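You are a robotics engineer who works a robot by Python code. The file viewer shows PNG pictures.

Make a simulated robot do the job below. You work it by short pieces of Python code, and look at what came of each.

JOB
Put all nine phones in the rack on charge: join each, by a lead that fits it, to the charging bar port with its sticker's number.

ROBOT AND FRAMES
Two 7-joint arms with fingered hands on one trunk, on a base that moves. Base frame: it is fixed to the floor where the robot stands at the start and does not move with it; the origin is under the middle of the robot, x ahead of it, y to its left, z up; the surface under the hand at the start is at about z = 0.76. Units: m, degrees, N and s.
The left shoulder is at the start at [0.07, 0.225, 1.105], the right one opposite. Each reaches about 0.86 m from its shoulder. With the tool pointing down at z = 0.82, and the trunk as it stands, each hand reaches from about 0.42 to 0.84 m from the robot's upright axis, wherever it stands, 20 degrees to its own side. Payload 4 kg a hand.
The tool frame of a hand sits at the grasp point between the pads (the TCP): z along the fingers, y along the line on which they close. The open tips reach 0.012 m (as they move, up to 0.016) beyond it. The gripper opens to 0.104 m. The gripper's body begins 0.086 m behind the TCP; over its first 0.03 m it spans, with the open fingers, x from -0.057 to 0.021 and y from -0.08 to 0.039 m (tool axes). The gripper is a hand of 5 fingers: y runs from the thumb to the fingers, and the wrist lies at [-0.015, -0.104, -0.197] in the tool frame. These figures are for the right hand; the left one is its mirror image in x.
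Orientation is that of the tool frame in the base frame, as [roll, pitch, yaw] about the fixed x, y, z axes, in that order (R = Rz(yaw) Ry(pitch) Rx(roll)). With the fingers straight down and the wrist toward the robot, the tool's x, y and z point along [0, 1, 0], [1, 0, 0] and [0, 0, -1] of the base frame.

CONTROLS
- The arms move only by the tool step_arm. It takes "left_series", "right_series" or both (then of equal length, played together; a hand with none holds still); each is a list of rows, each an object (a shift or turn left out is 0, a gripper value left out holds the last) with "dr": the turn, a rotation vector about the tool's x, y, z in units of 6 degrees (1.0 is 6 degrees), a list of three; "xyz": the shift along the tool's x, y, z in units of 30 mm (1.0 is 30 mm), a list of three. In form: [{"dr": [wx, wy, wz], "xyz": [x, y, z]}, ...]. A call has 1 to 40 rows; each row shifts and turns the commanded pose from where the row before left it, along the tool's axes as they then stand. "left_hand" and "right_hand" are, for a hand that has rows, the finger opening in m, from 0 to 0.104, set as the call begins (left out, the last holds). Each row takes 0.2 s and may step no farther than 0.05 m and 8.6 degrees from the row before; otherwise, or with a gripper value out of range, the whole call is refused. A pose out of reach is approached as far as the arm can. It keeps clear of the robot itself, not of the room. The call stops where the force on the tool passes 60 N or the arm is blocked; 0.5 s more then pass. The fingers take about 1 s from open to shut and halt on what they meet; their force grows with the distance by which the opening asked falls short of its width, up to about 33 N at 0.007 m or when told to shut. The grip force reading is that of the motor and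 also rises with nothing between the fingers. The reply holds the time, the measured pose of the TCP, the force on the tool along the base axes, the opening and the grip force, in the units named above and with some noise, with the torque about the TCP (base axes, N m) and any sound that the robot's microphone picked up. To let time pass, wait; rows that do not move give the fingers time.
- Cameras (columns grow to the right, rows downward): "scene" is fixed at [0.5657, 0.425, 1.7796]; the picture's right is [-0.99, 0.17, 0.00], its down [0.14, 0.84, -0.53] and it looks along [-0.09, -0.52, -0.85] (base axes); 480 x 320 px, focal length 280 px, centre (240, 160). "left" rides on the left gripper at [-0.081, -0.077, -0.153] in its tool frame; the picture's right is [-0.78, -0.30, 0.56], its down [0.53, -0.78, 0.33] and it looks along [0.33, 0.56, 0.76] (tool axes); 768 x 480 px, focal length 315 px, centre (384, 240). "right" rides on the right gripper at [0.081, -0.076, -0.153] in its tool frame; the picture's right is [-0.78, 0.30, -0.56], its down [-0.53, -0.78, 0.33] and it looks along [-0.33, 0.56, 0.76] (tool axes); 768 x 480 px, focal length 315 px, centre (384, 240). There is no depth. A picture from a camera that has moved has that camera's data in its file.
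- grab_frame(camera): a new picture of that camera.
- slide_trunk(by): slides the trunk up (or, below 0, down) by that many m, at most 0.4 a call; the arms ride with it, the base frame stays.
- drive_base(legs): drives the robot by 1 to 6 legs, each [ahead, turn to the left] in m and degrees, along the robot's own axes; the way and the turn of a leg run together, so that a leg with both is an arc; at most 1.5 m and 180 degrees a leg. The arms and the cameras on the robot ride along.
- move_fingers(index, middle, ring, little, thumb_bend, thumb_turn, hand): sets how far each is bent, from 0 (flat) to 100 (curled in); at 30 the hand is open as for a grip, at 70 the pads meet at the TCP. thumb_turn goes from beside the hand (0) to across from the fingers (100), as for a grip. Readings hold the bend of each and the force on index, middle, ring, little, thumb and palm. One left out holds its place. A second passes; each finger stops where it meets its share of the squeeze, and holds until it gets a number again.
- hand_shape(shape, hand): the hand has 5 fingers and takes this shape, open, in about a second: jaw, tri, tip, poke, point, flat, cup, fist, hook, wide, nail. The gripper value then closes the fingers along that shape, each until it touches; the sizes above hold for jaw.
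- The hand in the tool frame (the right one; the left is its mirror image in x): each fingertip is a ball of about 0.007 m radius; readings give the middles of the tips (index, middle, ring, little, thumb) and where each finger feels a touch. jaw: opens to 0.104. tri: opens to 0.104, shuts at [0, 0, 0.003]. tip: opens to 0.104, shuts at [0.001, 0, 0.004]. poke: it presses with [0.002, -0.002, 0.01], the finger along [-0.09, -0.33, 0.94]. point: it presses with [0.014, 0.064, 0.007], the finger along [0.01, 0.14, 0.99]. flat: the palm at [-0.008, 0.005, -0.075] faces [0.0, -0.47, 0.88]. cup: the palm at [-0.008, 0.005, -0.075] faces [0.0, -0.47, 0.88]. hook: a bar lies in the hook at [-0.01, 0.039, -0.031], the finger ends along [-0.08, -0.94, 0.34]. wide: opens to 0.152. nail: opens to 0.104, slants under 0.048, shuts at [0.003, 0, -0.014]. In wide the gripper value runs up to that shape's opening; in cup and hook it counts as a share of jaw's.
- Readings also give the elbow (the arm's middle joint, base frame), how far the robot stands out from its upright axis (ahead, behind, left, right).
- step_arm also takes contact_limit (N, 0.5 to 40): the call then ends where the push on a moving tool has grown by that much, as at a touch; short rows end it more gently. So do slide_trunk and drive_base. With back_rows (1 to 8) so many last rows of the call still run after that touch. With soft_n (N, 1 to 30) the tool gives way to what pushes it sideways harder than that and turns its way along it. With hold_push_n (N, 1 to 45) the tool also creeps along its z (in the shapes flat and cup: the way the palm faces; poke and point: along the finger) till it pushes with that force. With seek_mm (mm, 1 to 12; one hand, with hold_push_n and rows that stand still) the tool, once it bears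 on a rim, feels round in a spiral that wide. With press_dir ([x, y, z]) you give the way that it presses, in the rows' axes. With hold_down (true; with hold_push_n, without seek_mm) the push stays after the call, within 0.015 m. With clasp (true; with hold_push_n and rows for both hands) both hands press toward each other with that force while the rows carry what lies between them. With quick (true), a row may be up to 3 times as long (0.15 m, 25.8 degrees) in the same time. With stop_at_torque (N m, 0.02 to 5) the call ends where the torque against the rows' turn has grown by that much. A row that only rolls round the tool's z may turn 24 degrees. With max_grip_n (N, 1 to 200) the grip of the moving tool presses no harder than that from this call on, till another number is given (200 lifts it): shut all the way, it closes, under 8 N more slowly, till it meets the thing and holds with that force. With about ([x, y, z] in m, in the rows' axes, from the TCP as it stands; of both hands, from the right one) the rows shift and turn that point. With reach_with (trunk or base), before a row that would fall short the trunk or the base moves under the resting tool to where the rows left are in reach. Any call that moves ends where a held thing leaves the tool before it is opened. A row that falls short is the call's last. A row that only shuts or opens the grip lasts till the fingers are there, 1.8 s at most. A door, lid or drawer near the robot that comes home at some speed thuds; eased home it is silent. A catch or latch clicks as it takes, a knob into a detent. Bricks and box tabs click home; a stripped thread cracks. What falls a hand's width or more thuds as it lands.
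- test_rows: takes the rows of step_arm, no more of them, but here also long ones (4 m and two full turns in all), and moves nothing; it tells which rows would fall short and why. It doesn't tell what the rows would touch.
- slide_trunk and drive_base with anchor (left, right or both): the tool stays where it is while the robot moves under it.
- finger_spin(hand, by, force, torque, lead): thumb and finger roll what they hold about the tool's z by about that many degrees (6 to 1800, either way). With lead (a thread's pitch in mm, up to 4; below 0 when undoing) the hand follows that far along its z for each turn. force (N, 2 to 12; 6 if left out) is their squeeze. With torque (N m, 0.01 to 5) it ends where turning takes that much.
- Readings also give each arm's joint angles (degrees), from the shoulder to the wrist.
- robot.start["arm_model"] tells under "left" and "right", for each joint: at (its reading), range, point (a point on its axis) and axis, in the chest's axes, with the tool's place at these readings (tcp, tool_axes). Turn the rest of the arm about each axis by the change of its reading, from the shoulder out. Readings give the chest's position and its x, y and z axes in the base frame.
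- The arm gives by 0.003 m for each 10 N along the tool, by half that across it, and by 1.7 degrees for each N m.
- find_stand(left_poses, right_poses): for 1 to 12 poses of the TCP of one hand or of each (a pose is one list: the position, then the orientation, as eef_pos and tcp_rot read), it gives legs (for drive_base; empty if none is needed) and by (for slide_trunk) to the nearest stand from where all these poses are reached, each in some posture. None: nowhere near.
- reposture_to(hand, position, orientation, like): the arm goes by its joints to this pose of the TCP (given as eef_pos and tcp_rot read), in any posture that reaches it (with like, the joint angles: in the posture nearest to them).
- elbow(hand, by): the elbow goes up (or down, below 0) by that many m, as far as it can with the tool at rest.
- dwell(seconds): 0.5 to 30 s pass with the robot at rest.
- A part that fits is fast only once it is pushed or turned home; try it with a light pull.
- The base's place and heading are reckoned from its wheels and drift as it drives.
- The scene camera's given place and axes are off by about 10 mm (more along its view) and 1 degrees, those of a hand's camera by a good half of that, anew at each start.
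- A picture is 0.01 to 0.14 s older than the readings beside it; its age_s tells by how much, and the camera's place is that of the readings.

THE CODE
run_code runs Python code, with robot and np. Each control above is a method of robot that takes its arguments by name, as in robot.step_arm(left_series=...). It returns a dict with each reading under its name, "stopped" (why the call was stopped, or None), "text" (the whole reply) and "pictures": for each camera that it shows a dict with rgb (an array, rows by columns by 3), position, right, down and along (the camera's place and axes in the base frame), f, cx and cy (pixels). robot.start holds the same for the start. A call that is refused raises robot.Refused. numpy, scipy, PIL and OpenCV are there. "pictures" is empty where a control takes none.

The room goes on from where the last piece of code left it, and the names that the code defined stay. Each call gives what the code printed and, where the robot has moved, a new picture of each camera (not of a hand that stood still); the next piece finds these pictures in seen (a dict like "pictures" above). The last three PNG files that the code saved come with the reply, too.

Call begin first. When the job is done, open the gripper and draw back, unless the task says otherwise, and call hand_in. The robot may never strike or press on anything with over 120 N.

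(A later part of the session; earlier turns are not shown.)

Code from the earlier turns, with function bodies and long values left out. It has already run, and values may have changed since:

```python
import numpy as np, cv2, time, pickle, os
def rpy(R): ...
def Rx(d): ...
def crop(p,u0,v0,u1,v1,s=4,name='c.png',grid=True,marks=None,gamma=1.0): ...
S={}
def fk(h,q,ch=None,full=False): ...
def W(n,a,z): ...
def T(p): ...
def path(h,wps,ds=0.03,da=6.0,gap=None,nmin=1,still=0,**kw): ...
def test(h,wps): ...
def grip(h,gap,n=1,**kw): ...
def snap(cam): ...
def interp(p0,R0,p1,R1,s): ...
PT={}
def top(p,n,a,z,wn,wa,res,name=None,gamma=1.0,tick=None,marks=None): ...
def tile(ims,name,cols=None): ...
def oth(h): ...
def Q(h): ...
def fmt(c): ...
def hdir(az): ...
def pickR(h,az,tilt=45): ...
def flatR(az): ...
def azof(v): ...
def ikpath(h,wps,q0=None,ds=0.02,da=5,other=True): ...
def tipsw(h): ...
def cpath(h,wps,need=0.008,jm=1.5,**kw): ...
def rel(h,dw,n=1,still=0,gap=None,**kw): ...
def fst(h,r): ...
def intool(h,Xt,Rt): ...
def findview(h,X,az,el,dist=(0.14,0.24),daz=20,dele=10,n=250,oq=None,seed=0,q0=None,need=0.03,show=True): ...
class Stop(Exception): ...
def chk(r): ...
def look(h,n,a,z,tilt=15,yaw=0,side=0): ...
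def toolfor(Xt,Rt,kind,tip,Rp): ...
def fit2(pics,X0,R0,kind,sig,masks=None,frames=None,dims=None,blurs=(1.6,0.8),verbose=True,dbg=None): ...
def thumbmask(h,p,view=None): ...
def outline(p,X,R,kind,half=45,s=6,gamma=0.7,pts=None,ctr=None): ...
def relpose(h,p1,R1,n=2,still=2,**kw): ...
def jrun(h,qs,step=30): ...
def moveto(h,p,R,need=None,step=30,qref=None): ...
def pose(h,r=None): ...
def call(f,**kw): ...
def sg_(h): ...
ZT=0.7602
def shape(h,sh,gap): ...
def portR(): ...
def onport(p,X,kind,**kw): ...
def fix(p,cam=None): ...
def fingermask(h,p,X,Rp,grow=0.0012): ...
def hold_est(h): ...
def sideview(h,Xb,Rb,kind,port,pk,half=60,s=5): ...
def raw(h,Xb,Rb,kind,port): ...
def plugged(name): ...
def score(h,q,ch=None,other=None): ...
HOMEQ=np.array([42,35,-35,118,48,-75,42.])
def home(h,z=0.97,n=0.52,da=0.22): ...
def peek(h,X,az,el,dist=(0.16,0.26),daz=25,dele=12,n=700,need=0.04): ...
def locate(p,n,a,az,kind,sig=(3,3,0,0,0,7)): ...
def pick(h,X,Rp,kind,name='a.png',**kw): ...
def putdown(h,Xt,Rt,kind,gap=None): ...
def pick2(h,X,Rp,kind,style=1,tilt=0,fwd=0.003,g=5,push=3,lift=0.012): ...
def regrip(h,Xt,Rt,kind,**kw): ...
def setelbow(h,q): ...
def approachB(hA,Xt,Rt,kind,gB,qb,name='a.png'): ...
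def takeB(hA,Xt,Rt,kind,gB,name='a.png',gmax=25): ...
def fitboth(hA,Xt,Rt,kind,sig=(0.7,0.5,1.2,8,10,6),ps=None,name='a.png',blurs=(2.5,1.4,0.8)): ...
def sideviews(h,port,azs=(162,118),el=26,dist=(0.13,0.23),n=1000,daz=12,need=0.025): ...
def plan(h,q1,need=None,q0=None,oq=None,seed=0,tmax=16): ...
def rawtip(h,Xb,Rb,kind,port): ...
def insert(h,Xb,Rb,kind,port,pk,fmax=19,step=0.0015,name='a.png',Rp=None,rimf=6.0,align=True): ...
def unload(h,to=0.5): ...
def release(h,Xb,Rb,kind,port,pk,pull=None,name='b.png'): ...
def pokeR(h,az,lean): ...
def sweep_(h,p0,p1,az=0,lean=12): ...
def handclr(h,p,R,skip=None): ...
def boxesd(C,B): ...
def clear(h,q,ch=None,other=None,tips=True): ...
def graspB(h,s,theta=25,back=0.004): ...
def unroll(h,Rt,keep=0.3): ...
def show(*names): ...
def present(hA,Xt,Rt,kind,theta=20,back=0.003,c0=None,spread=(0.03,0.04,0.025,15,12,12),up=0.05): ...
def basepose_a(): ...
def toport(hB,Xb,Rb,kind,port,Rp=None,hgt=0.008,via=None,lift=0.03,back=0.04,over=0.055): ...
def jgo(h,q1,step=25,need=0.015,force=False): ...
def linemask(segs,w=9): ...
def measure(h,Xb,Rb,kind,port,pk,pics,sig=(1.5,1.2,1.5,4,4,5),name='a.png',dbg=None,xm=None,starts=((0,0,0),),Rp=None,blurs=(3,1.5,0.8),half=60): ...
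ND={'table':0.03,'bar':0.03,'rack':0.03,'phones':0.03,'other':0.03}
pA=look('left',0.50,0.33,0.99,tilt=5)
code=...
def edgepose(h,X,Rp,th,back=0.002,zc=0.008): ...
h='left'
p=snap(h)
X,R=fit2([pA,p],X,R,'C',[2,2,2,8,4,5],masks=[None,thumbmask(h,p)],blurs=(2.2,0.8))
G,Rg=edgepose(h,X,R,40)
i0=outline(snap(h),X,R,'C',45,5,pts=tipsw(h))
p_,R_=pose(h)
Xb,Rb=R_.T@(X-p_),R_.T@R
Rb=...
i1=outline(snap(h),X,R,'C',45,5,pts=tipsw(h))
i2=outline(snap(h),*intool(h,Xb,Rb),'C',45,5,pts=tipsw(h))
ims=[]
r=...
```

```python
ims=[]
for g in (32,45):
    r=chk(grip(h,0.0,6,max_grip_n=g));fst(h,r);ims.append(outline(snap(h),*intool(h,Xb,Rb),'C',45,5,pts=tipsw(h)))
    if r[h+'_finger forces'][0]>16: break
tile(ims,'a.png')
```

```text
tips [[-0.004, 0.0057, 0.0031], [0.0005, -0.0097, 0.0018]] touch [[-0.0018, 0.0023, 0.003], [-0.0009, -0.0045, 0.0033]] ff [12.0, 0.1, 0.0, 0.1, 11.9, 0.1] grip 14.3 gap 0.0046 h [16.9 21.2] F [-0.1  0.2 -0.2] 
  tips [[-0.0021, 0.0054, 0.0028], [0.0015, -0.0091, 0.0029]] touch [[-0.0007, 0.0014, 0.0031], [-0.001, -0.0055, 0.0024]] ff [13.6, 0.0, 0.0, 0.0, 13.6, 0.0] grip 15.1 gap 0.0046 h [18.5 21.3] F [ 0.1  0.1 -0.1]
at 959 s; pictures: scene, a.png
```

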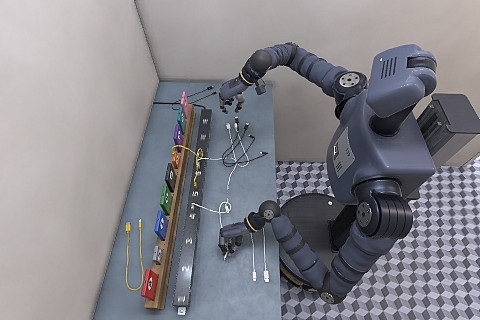

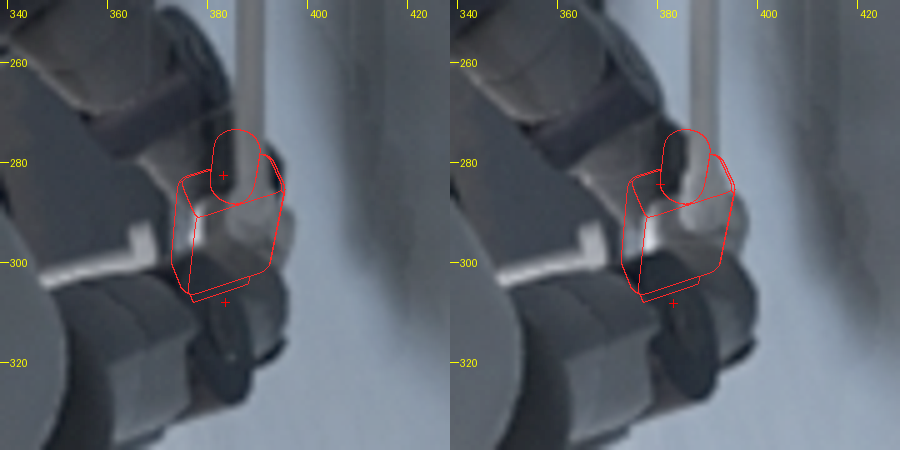

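```python
Xb=Xb+np.array([-0.0005,-0.0015,0]);port=PT['p4'][0]
pi,Ri=toolfor(Xb,Rb,'C',port+[0,0,0.010],portR());p0,R0=pose(h)
wps=[(p0+W(0,-0.02,0.10),R0),(W(0.56,0.20,0.99),interp(p0,R0,pi,Ri,0.5)[1]),(pi+W(-0.04,0.02,0.05),Ri),(pi+[0,0,0.02],Ri),(pi,Ri)]
qs,m=ikpath(h,wps);print(fmt(m),[q.round() for q in qs],test(h,wps)[:60])
r=chk(cpath(h,wps,ds=0.015,da=5,still=2));fst(h,r)
SV=sideviews(h,port,azs=(118,165),el=20)
Xb1,Rb1=measure(h,Xb,Rb,'C',port,'C',SV,starts=((0,0,0),(2,-2,0),(2,2,0)))
```

```text
{'table': 0.022, 'bar': 0.076, 'rack': 0.117, 'phones': 0.03, 'wall': 0.142, 'body': 0.053, 'other': 0.172, 'reach': -1.0, 'jm': 1.0} [array([  22.,   18.,  -35.,  132.,  -26., -108.,  -14.]), array([  39.,  -22.,    1.,  124.,  -22., -114.,  -25.]), array([ 55., -22.,  17.,  85.,   9., -99.,  13.]), array([ 57., -21.,  17.,  72.,   9., -88.,  11.]), array([ 55., -21.,  17.,  72.,   9., -87.,  10.])] every row is in reach
left fingertips at the last pose, as n
  tips [[-0.0008, 0.0061, 0.0036], [0.0014, -0.0091, 0.0018]] touch [[-0.0011, 0.0017, 0.0026], [0.0, -0.0042, 0.0029]] ff [13.6, 0.0, 0.0, 0.0, 13.5, 0.0] grip 15.1 gap 0.0039 h [188.1 188.1] F [ 0.5 -0.  -0.4] 
  rim score 0.82 [ 0.7 -0.2  0.3]
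  rim score 0.37 [ 0.5 -1.6 -0.6]
fit2 C x 0.7(0.0) y -1.4(0.0) z -1.5(0.0) R 20.4(0.2) P 2.3(0.1) Y -3.6(0.2) rms 12.6 
fit2 C x 0.2(0.0) y 1.1(0.0) z -0.5(0.0) R 23.2(0.3) P -2.8(0.1) Y 2.0(0.1) rms 11.3 
fit2 C x -0.2(0.0) y -3.3(0.0) z -1.6(0.0) R 14.8(0.3) P -5.0(0.1) Y 3.7(0.1) rms 11.4 
  tip-port mm [ 0.25 -0.8   9.9 ] turn n,a,z deg [  1.9  -3.1 -23.4] Xb [-0.0005 -0.001   0.008 ]
at 979 s; pictures: scene, right, left, a.png
```

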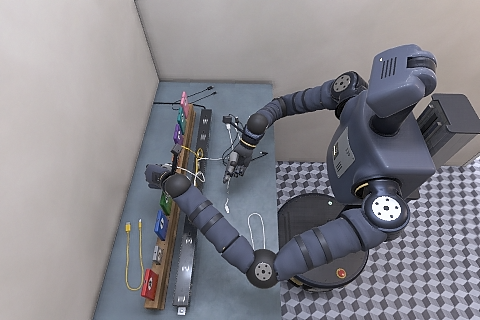

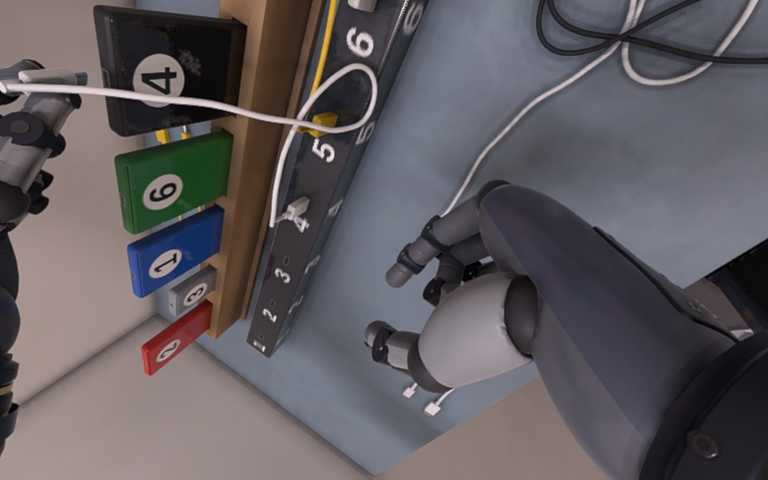

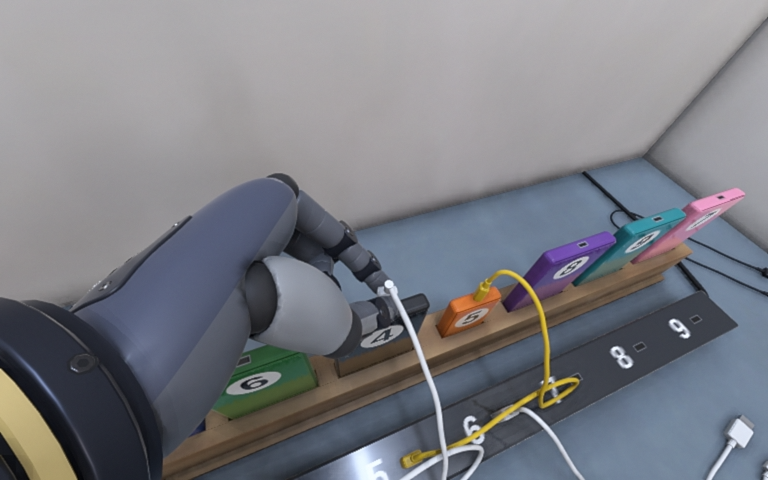

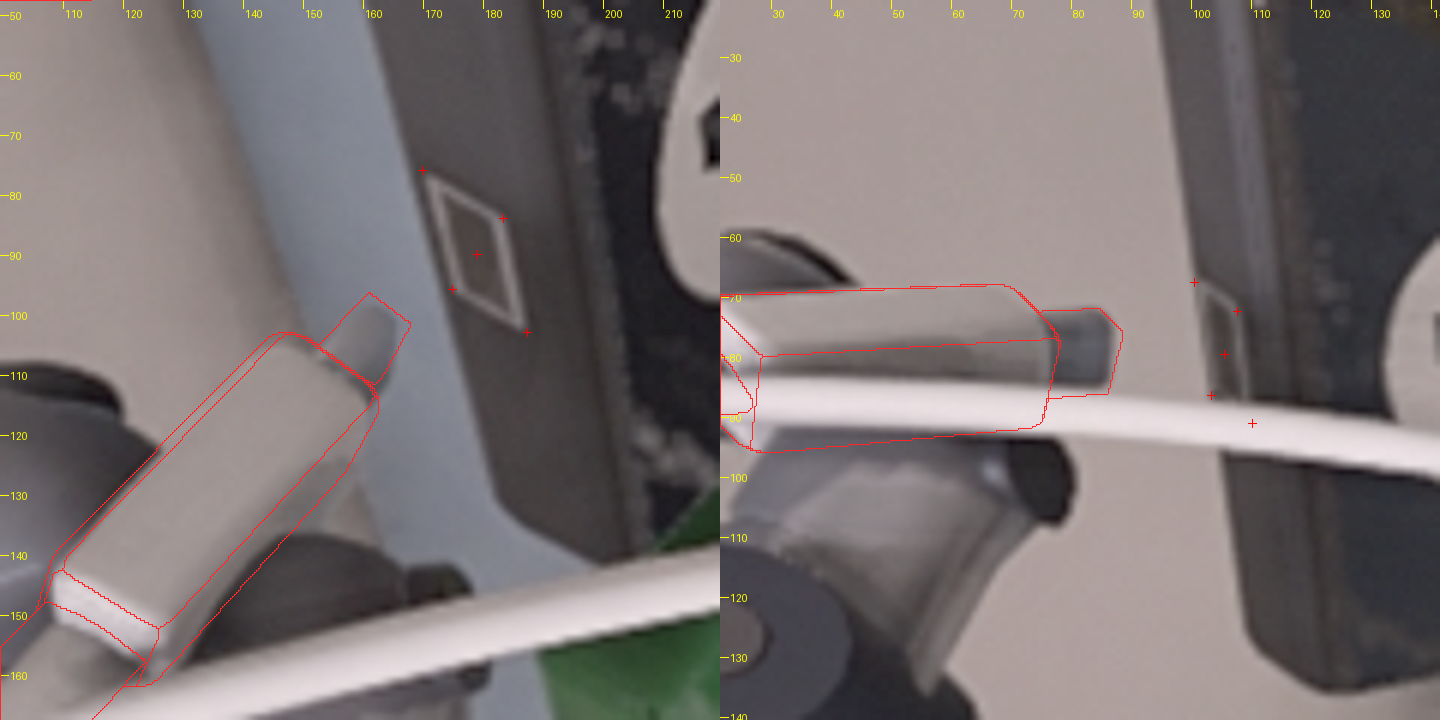

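```python
Xb1,Rb1=measure(h,Xb1,Rb1,'C',port,'C',SV,sig=(1,1,1,6,3,3),xm=[[[(125,168),(220,142)]],[[(10,86),(80,88),(145,96)]]],blurs=(1.6,0.8),name='b.png')
Xb,Rb=Xb1,Rb1
pi,Ri=toolfor(Xb,Rb,'C',port+[0,0,0.004],portR());print(handclr(h,*toolfor(Xb,Rb,'C',port+[0,0,-0.007],portR()),4))
qs,m=ikpath(h,[(pi,Ri)]);print(fmt(m),test(h,[(pi,Ri)])[:40])
```

```text
rim score 0.82 [ 0.7 -0.2  0.3]
  rim score 0.37 [ 0.5 -1.6 -0.6]
fit2 C x -0.3(0.0) y -0.2(0.1) z -0.4(0.0) R -5.4(0.3) P -0.7(0.1) Y 1.7(0.2) rms 8.4 
  tip-port mm [ 0.18 -0.41 10.24] turn n,a,z deg [  3.3  -4.3 -18. ] Xb [-0.0007 -0.0014  0.0078]
[(6, (np.float64(0.01), 10)), (4, (np.float64(0.024), 9))]
{'table': 0.179, 'bar': 0.147, 'rack': 0.109, 'phones': 0.021, 'wall': 0.145, 'body': 0.256, 'other': 0.136, 'jm': 48.214} every row is in reach
left fingertips at
at 979 s; pictures: scene, b.png
```

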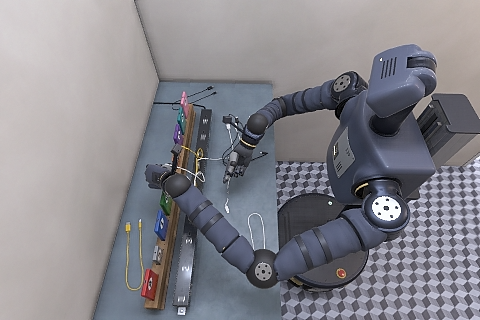

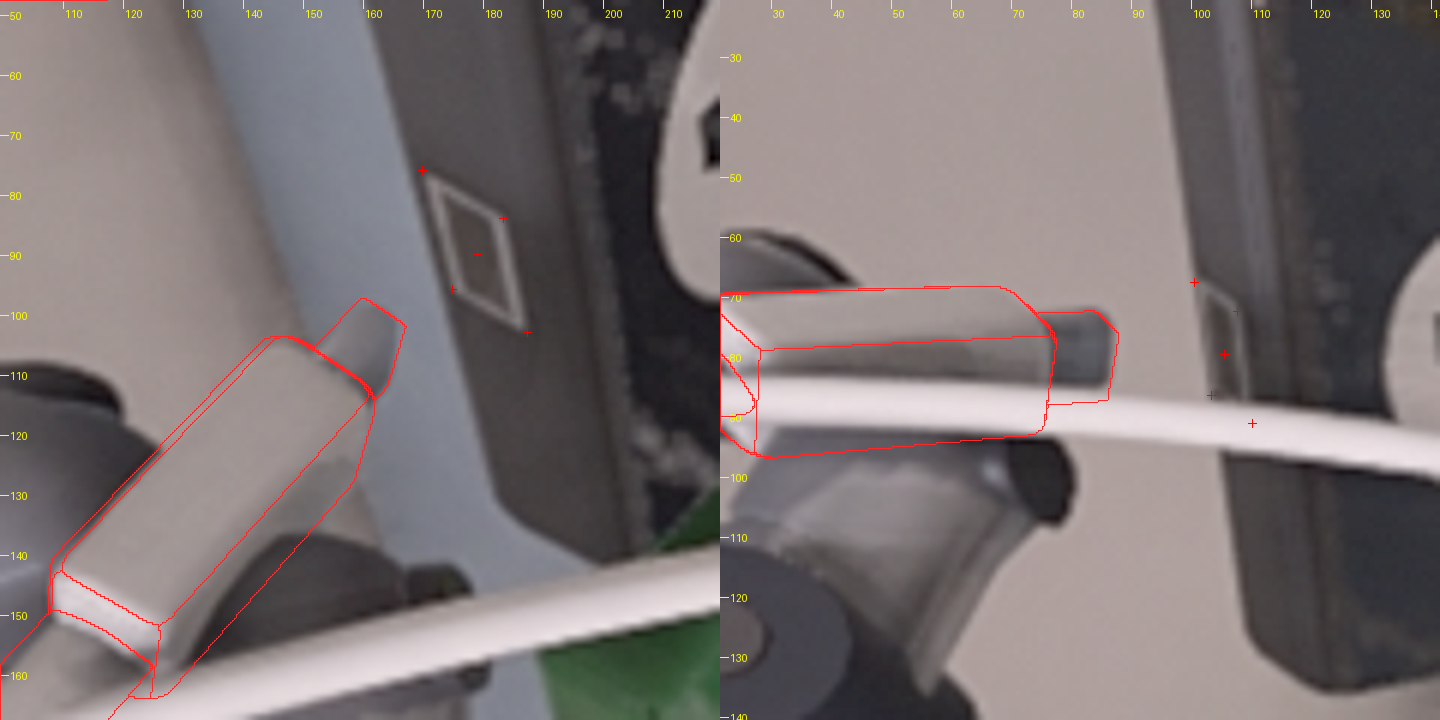

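```python
pi,Ri=toolfor(Xb,Rb,'C',port+[0,0,0.003],portR())
hold_est(h);r=chk(relpose(h,pi,Ri,n=6,still=3));fst(h,r)
p2=snap('right');jrun('right',plan('right',SV[0]['q'],need=ND));p1=snap('right')
SV=[p1]+sideviews(h,port,azs=(150,),el=22,daz=6)
Xb1,Rb1=measure(h,Xb,Rb,'C',port,'C',SV,sig=(0.8,0.8,0.8,4,3,3),blurs=(1.6,0.8),half=45)
sideview(h,Xb1,Rb1,'C',port,'C');outline(onport(p2,port,'C')[0],*intool(h,Xb1,Rb1),'C',45,8).save('b.png')
```

```text
tips [[-0.0008, 0.0061, 0.0036], [0.0014, -0.0091, 0.0018]] touch [[0.0002, 0.0036, 0.0032], [0.0003, -0.0037, 0.0028]] ff [13.7, 0.1, 0.1, 0.0, 13.4, 0.0] grip 15.0 gap 0.0039 h [180.6 181.6] F [-0.   0.2 -0.1] 
Traceback (most recent call last):
  File "code127", line 4, in <module>
    SV=[p1]+sideviews(h,port,azs=(150,),el=22,daz=6)
            ~~~~~~~~~^^^^^^^^^^^^^^^^^^^^^^^^^^^^^^^
Stop: posture jumped [ 104.   39. -127.  120.  152.   20.  112.] for [ 22.  18. -25. 120.  52. -62. 156.]
at 990 s; pictures: scene, right, left
```

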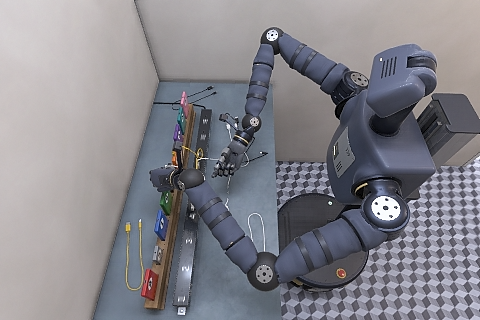

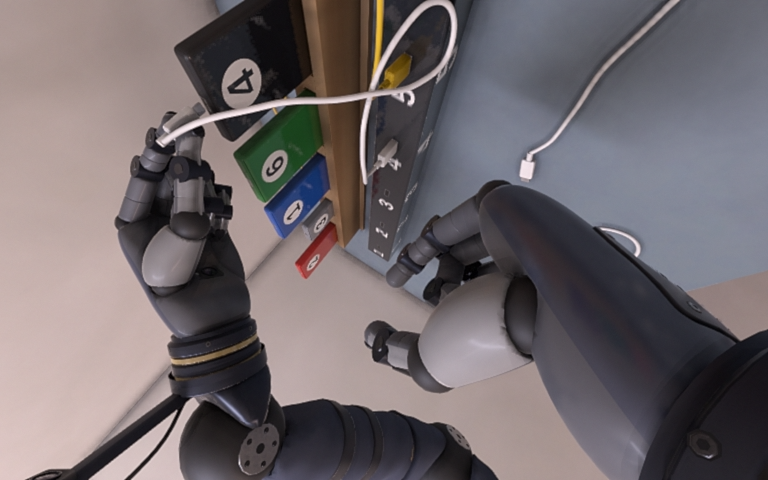

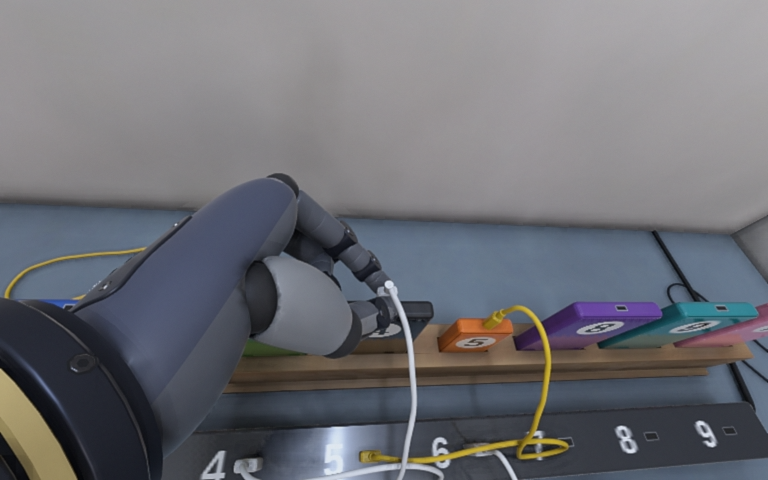

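```python
call(robot.dwell,seconds=0.5);p3=snap('right');print(fmt(clear('right',Q('right'),other=Q('left'))))
SV=[p2,p1,p3]
for p in SV:
    v=fix(p)['position']-port;print(round(azof(v)),np.linalg.norm(v).round(3),np.degrees(np.arcsin(v[2]/np.linalg.norm(v))).round())
Xb1,Rb1=measure(h,Xb,Rb,'C',port,'C',[p1,p3],sig=(0.8,0.8,0.8,4,3,3),blurs=(1.6,0.8),half=45)
outline(onport(p2,port,'C')[0],*intool(h,Xb1,Rb1),'C',45,8).save('b.png')
```

```text
{'table': 0.131, 'bar': 0.117, 'rack': 0.15, 'phones': 0.157, 'wall': 0.158, 'body': 0.213, 'other': 0.092, 'soft': 0.039}
-151 0.261 28.0
-120 0.165 29.0
-138 0.256 18.0
  rim score 0.68 [ 0.5 -0.2  0.2]
  rim score 0.22 [ 2.3 -2.9 -0.9]
fit2 C x 0.4(0.0) y 1.9(0.1) z 0.1(0.1) R -1.6(0.3) P -2.1(0.1) Y 4.2(0.2) rms 11.9 
  tip-port mm [0.78 3.55 2.51] turn n,a,z deg [ 4.2 -2.1  1.7] Xb [ 0.0009 -0.0009  0.0068]
at 990 s; pictures: scene, a.png, b.png
```

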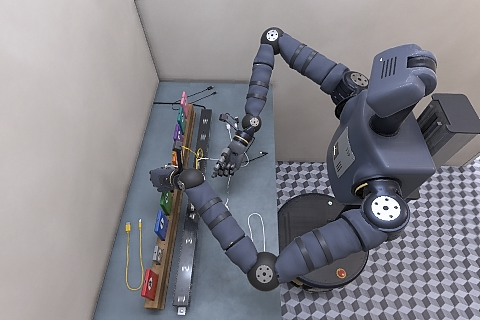

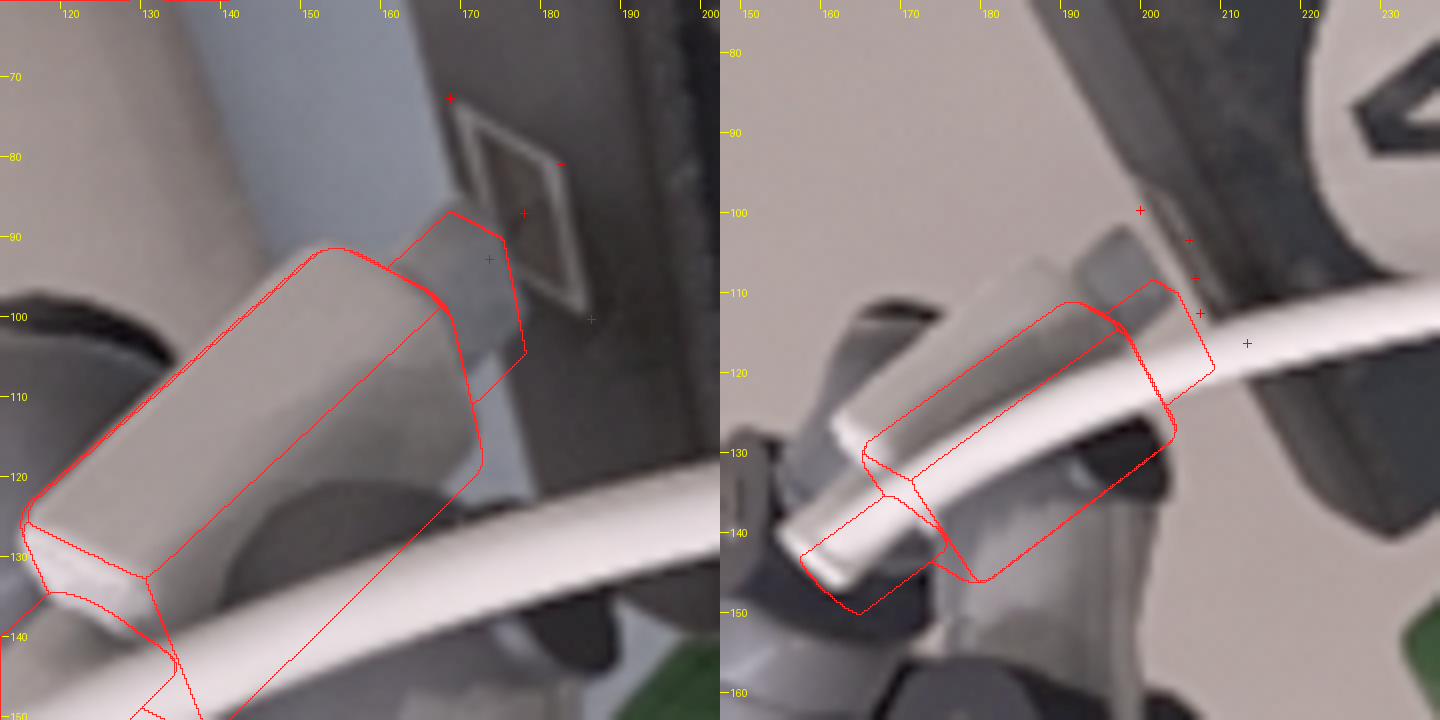

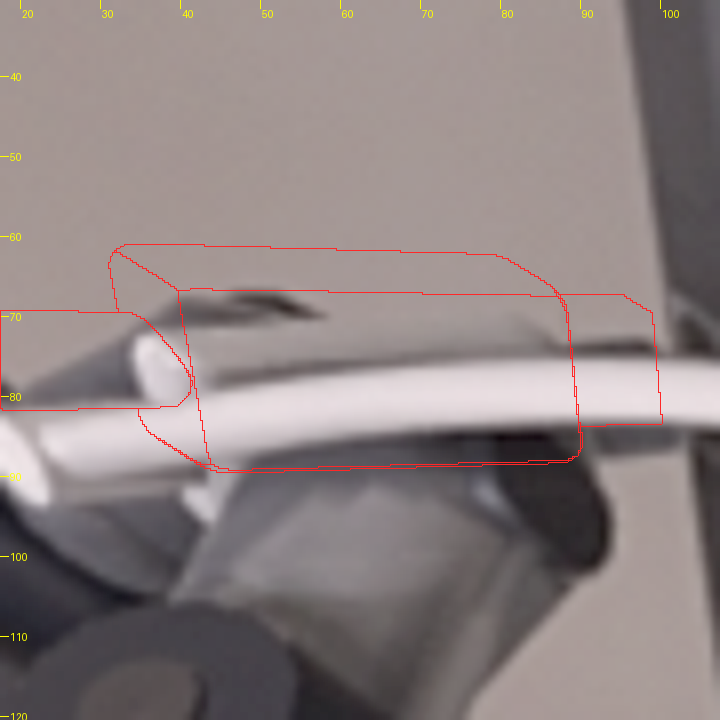

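```python
show('mkrows','path','test','go','interp','okq')
```

```text
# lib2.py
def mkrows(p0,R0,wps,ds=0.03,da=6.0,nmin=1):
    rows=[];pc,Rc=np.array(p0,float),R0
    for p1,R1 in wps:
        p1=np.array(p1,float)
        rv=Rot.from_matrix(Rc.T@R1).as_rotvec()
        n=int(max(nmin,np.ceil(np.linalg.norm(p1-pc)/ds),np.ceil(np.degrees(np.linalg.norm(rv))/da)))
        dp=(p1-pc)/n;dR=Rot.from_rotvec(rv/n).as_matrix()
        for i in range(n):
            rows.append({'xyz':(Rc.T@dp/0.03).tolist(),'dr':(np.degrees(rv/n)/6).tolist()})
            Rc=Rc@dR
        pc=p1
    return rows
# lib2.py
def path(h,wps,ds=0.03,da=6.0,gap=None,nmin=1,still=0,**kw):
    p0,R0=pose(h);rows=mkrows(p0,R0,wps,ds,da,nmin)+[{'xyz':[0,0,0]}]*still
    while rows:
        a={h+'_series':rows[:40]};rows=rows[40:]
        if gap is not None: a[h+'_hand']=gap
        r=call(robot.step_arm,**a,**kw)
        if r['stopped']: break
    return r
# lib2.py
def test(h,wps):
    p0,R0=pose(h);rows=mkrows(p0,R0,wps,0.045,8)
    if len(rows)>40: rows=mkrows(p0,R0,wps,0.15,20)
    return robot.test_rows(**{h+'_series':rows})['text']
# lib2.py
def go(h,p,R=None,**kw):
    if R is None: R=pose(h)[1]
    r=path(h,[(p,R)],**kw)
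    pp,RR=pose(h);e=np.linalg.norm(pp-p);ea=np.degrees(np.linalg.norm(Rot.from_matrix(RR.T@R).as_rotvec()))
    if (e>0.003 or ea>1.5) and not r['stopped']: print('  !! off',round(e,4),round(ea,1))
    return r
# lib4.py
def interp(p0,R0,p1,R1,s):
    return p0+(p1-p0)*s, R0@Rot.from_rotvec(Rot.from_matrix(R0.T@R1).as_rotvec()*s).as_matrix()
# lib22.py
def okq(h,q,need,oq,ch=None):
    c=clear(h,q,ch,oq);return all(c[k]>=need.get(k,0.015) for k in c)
at 990 s; pictures: none, as the robot has not moved
```

```python
code='''
def jgo(h,q1,step=30,need=0.015,force=False):
    q0=Q(h);q1=np.array(q1,float);n=max(1,int(np.ceil(np.abs(q1-q0).max()/step)));r=None
    for i in range(1,n+1):
        wps=[fk(h,q0+(q1-q0)*(i-1+s)/n) for s in(1/3,2/3,1)];q=q0+(q1-q0)*i/n;p,R,pts,_=fk(h,q,None,True)
        if test(h,wps).startswith('every'): r=chk(path(h,wps,ds=0.04,da=8))
        else:
            print('  (reposture)');r=chk(call(robot.reposture_to,hand=h,position=p.tolist(),orientation=rpy(R).tolist(),like=q.tolist()))
        e=fk(h,Q(h),None,True)[2][3];dz=pts[3][2]-e[2]
        if np.linalg.norm(e-pts[3])>0.22: raise Stop('posture jumped %s for %s'%(Q(h).round(),q.round()))
        if abs(dz)>(0.03 if i<n else 0.02):
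            try: chk(call(robot.elbow,hand=h,by=float(dz)))
            except robot.Refused as e: print('  elbow:',e)
        c=clear(h,Q(h),other=Q(oth(h)))
        if np.abs(Q(h)-q).max()>25: print('  posture differs',Q(h).round(),q.round(),round(c['wall'],3))
        if c['wall']<0.012 or (c['other']<0.012): raise Stop('posture '+str(fmt(c)))
    return r
'''+open('lib46.py').read().replace("need=0.03,show=True)","need=0.03,show=True,q6=-18,mar=12)").replace("q[5]>-18","q[5]>q6").replace("it=40,mar=6","it=40,mar=mar")
open('lib51.py','w').write(code);exec(code)
print(Q('right').round())
v1=findview('right',port+[0,0,0.004],-178,22,(0.14,0.23),10,8,1500,need=0.025,q6=200)
v2=findview('right',port+[0,0,0.004],-178,22,(0.14,0.23),10,8,1500,need=0.025,q0=SV[1]['q'])
print(SV[0]['q'].round(),SV[1]['q'].round())
```

```text
[ 104.   39. -127.  120.  152.   20.  112.]
7 views
8 views
[ 40.  26. -45. 124.  46. -83. 166.] [ 44.  21. -36.  95.  82. -71. 144.]
at 990 s; pictures: none, as the robot has not moved
```

```python
code=open('lib51.py').read().replace("    if show:\n        print(len(out),'views')","    if not res: res=out[:3]\n    if show:\n        print(len(out),'views')")
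open('lib52.py','w').write(code);exec(code)
v2=findview('right',port+[0,0,0.004],-178,22,(0.14,0.23),12,8,2500,need=0.025,q0=np.array(HOMEQ))
qs=plan('right',v2[0],need=ND);print([q.round() for q in qs])
jrun('right',qs);p3=snap('right');print(Q('right').round())
Xb1,Rb1=measure(h,Xb,Rb,'C',port,'C',[p1,p3],sig=(0.8,0.8,0.8,4,3,3),blurs=(1.6,0.8),half=45,xm=[[[(110,148),(160,131),(205,122)]],None])
```

```text
105 views
   [ 71.  25. -69.  96.  -6. -68.  17.] az -169 el 26 d 0.16 [127.  89.] clr 0.053
   [ 59.  21. -53.  86.   1. -31.  11.] az -170 el 24 d 0.14 [161. 303.] clr 0.046
   [ 62.  24. -58.  93.  -4. -49.  17.] az -169 el 25 d 0.16 [148. 205.] clr 0.055
[array([ 90.,  57., -89., 118.,  32., -26.,  25.]), array([ 71.,  25., -69.,  96.,  -6., -68.,  17.])]
[ 73.  25. -70.  96.  -5. -69.  18.]
  rim score 0.68 [ 0.5 -0.2  0.2]
  rim score 0.70 [-0.5 -0.6 -1.2]
fit2 C x 0.4(0.0) y 0.8(0.0) z 0.5(0.0) R 4.2(0.3) P 1.0(0.1) Y -6.2(0.1) rms 11.2 
  tip-port mm [-0.21 -0.73  2.29] turn n,a,z deg [-6.4  1.  -4.1] Xb [ 0.0001 -0.0008  0.0076]
at 1004 s; pictures: scene, right, a.png
```

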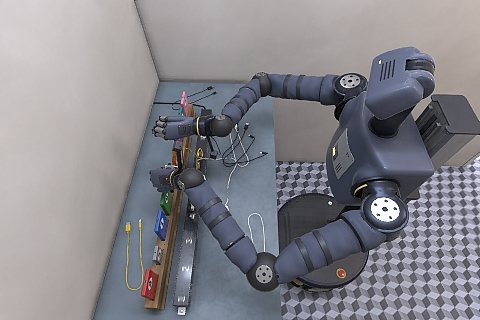

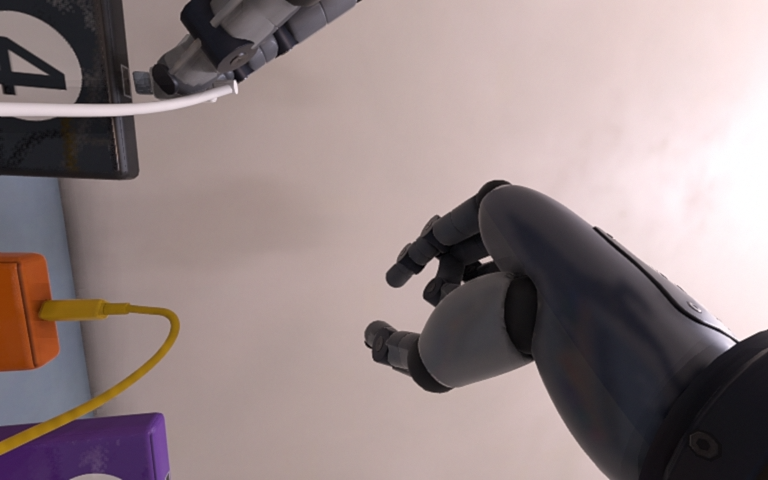

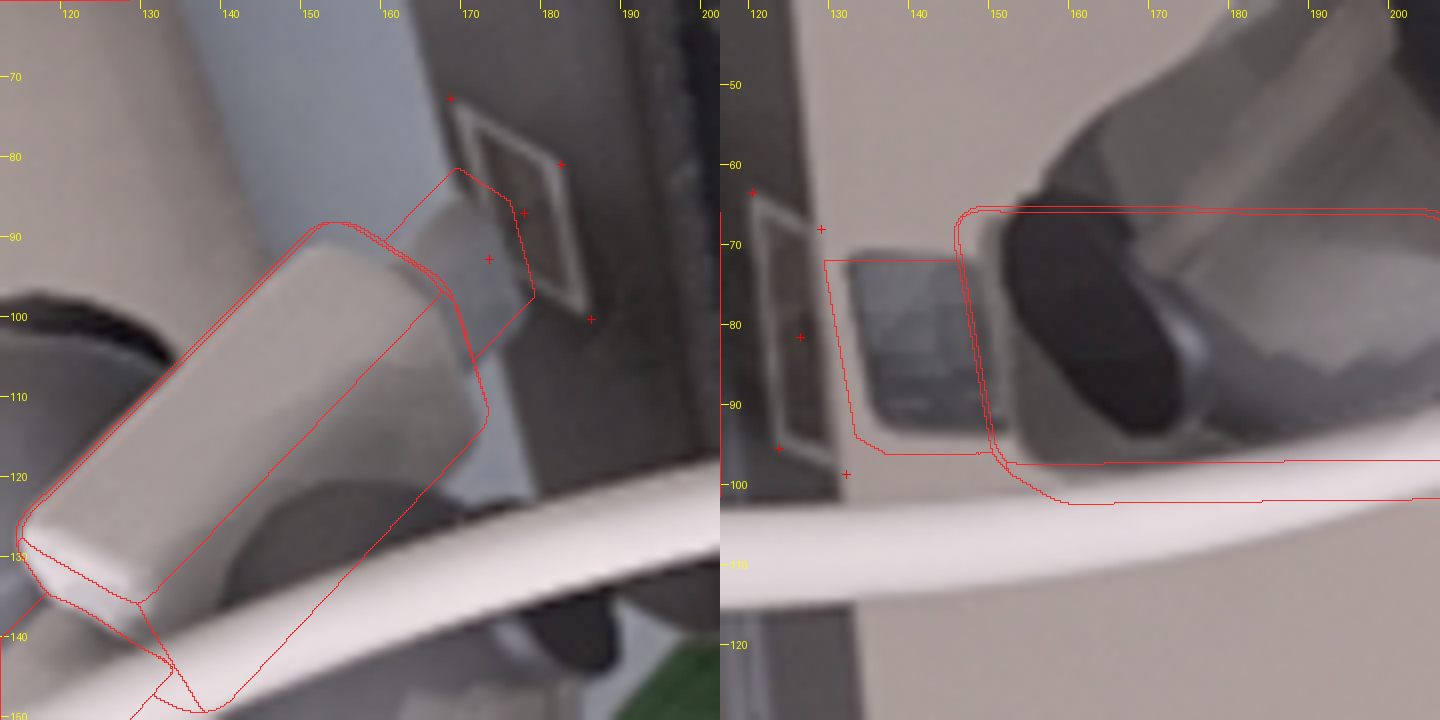

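```python
code=open('lib48.py').read().replace("def linemask(segs,w=9)","def linemask(segs,w=15)")
open('lib53.py','w').write(code);exec(code)
XM=[[[(110,148),(160,131),(205,122)]],[[(110,110),(160,106),(205,98),(235,88)]]]
Xb1,Rb1=measure(h,Xb,Rb,'C',port,'C',[p1,p3],sig=(0.8,0.8,0.8,4,3,3),blurs=(1.6,0.8),half=45,xm=XM,starts=((0,0,0),(-0.7,0,0)))
```

```text
rim score 0.68 [ 0.5 -0.2  0.2]
  rim score 0.70 [-0.5 -0.6 -1.2]
fit2 C x -0.4(0.0) y -0.0(0.0) z -0.3(0.0) R 2.2(0.3) P -1.3(0.1) Y 0.5(0.1) rms 7.8 
fit2 C x 0.3(0.0) y -0.0(0.0) z -0.3(0.0) R 2.2(0.3) P -1.3(0.1) Y 0.5(0.2) rms 7.8 
  tip-port mm [-0.27  0.35  3.08] turn n,a,z deg [ 0.3 -1.2 -2.2] Xb [-0.0009 -0.0018  0.0075]
at 1004 s; pictures: a.png
```

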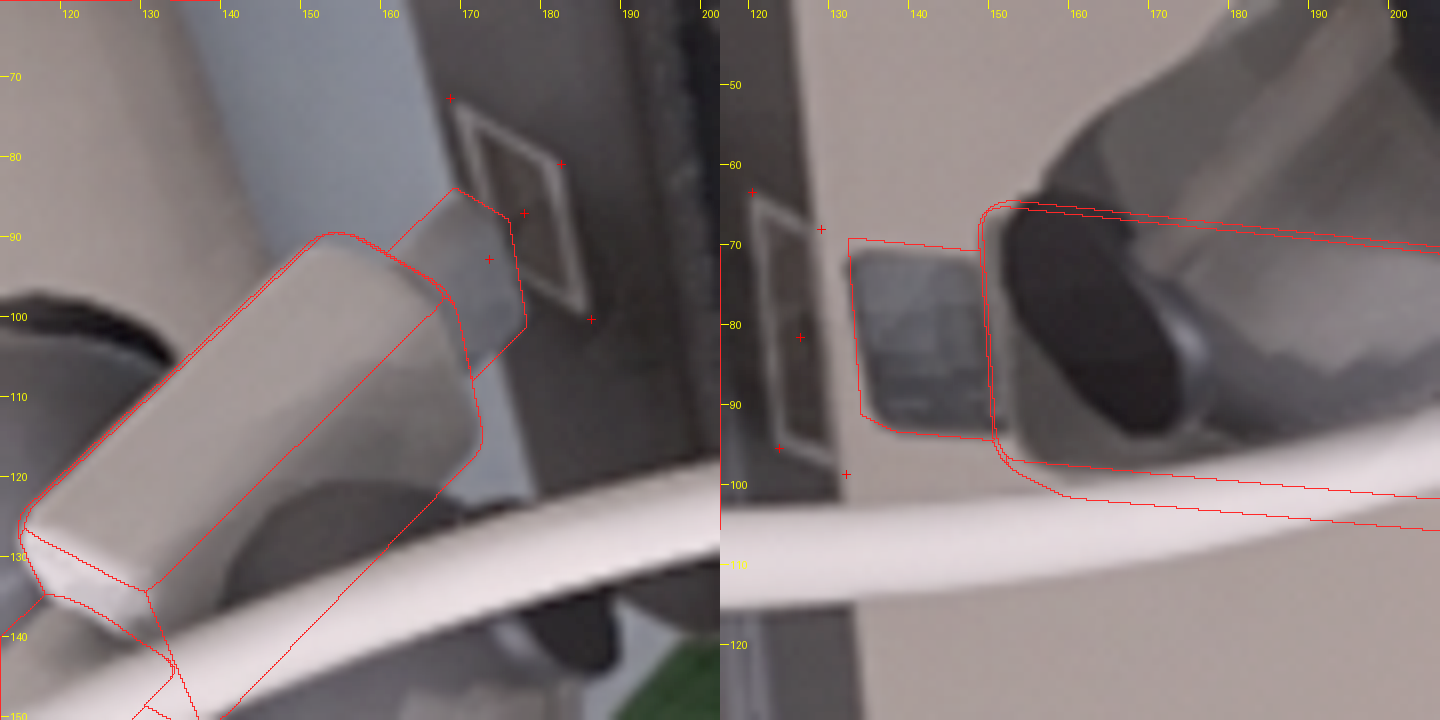

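```python
Xb,Rb=Xb1,Rb1
ok=insert(h,Xb,Rb,'C',port,'C',fmax=15,step=0.0012,rimf=4.5);print(ok);fst(h,S)
```

```text
[-0.1  0.7  0.1] [ 0.4 -0.1  1.5]
    [-0.7  1.1  0.5] [0.3 0.5 1.6]
    [-1.   0.4  0.1] [-0.1  0.   3.1]
    [-1.6 -0.3  0.3] [-0.2  0.   4.6]
  on the rim?
False
  tips [[-0.0014, 0.0056, 0.0032], [0.0047, -0.0068, 0.0005]] touch [[-0.0001, 0.0027, 0.0027], [0.003, -0.0036, 0.0021]] ff [29.1, 0.0, 0.0, 0.1, 28.7, 0.1] grip 32.8 gap 0.0019 h [178.1 177.1] F [-0.2  0.   4.6]
at 1009 s; pictures: scene, left, a.png
```

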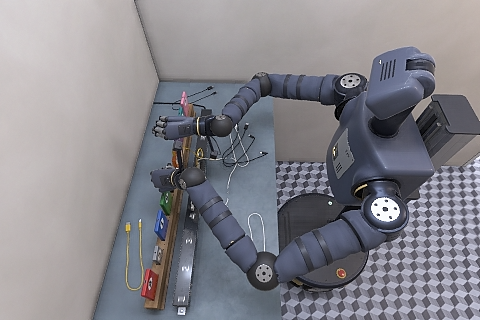

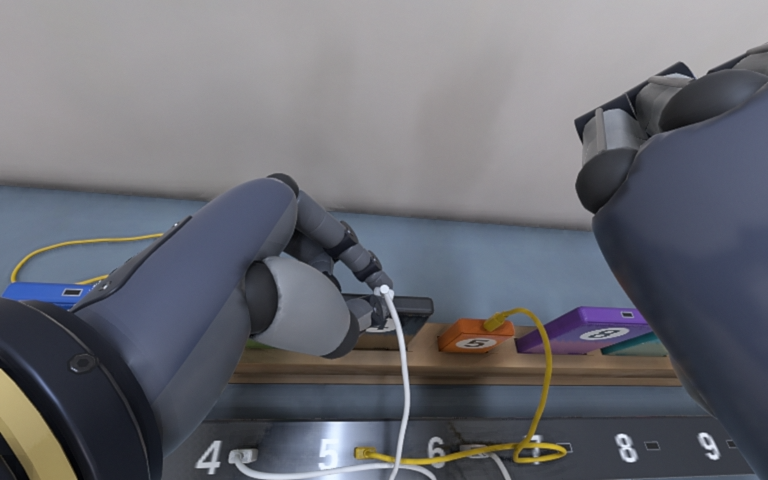

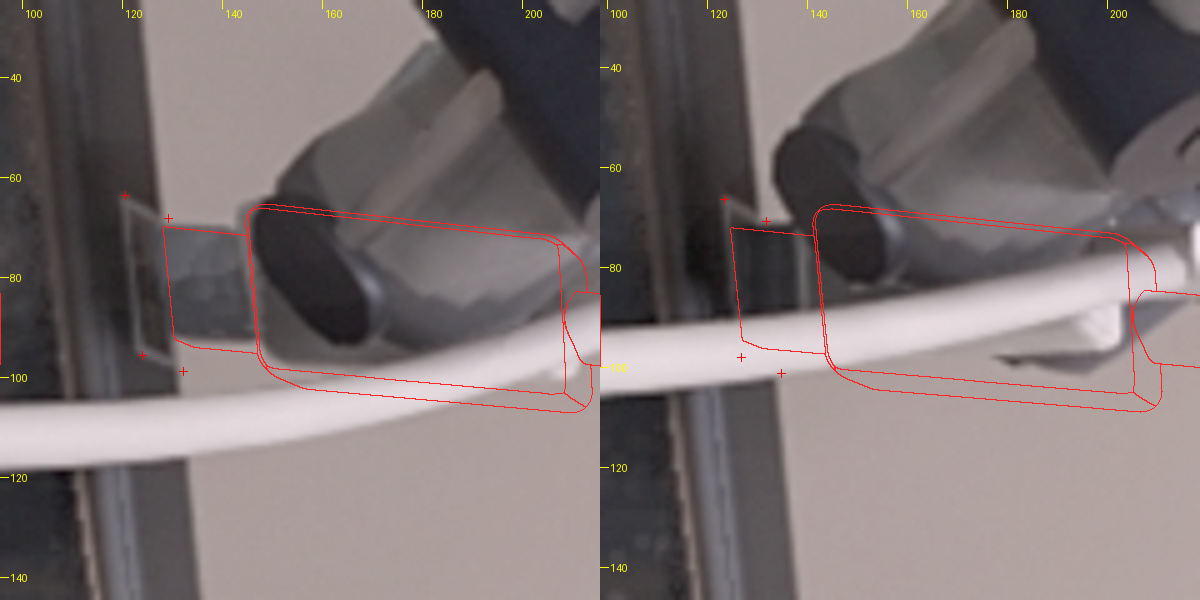

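```python
unload(h,0.3);r=chk(rel(h,[0,0,0.003],2,3));fst(h,r)
r=chk(grip(h,0.0,5,max_grip_n=22));fst(h,r)
p3=snap('right');jrun('right',plan('right',p1['q'],need=ND));p1=snap('right')
tile([crop(p1,100,50,220,170,6,None),crop(p3,100,30,220,150,6,None)],'b.png')
Xb1,Rb1=measure(h,Xb,Rb,'C',port,'C',[p3,p1],sig=(1.2,1.2,1.2,10,4,4),blurs=(2.2,0.8),half=45,starts=((1,0,0),))
```

```text
> stopped in row 4 (left hand): the held thing left the tool; the commanded pose is now the measured one
Traceback (most recent call last):
  File "code134", line 1, in <module>
    unload(h,0.3);r=chk(rel(h,[0,0,0.003],2,3));fst(h,r)
    ~~~~~~^^^^^^^
Stop: stopped in row 4 (left hand): the held thing left the tool; the commanded pose is now the measured one
at 1012 s; pictures: scene, left
```

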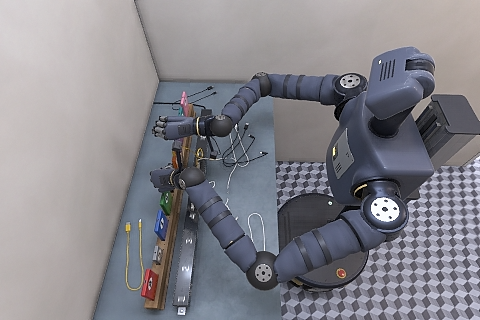

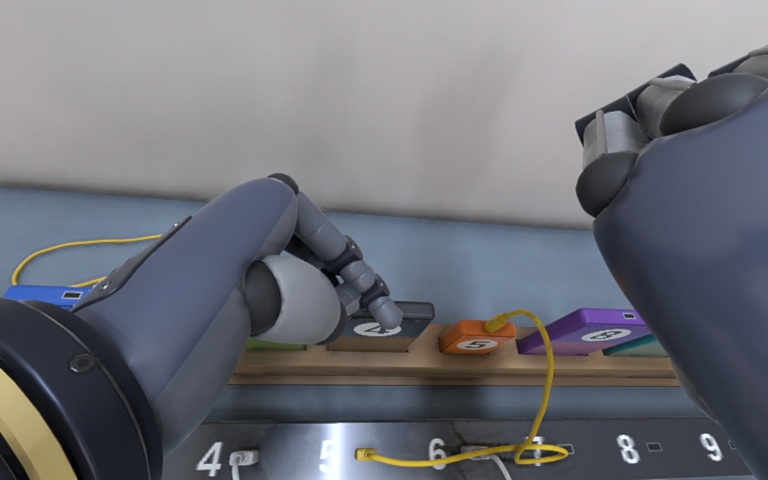

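```python
chk(rel('left',[0,0,0.04],4,1));grip('left',0.03,5,max_grip_n=200)
home('right',1.0);home('left',1.0)
pA=look('left',0.52,0.28,1.0,tilt=10)
top(pA,0.55,0.15,ZT+0.003,0.30,0.40,0.00035,'a.png')
```

```text
at 1031 s; pictures: scene, right, left, a.png
```

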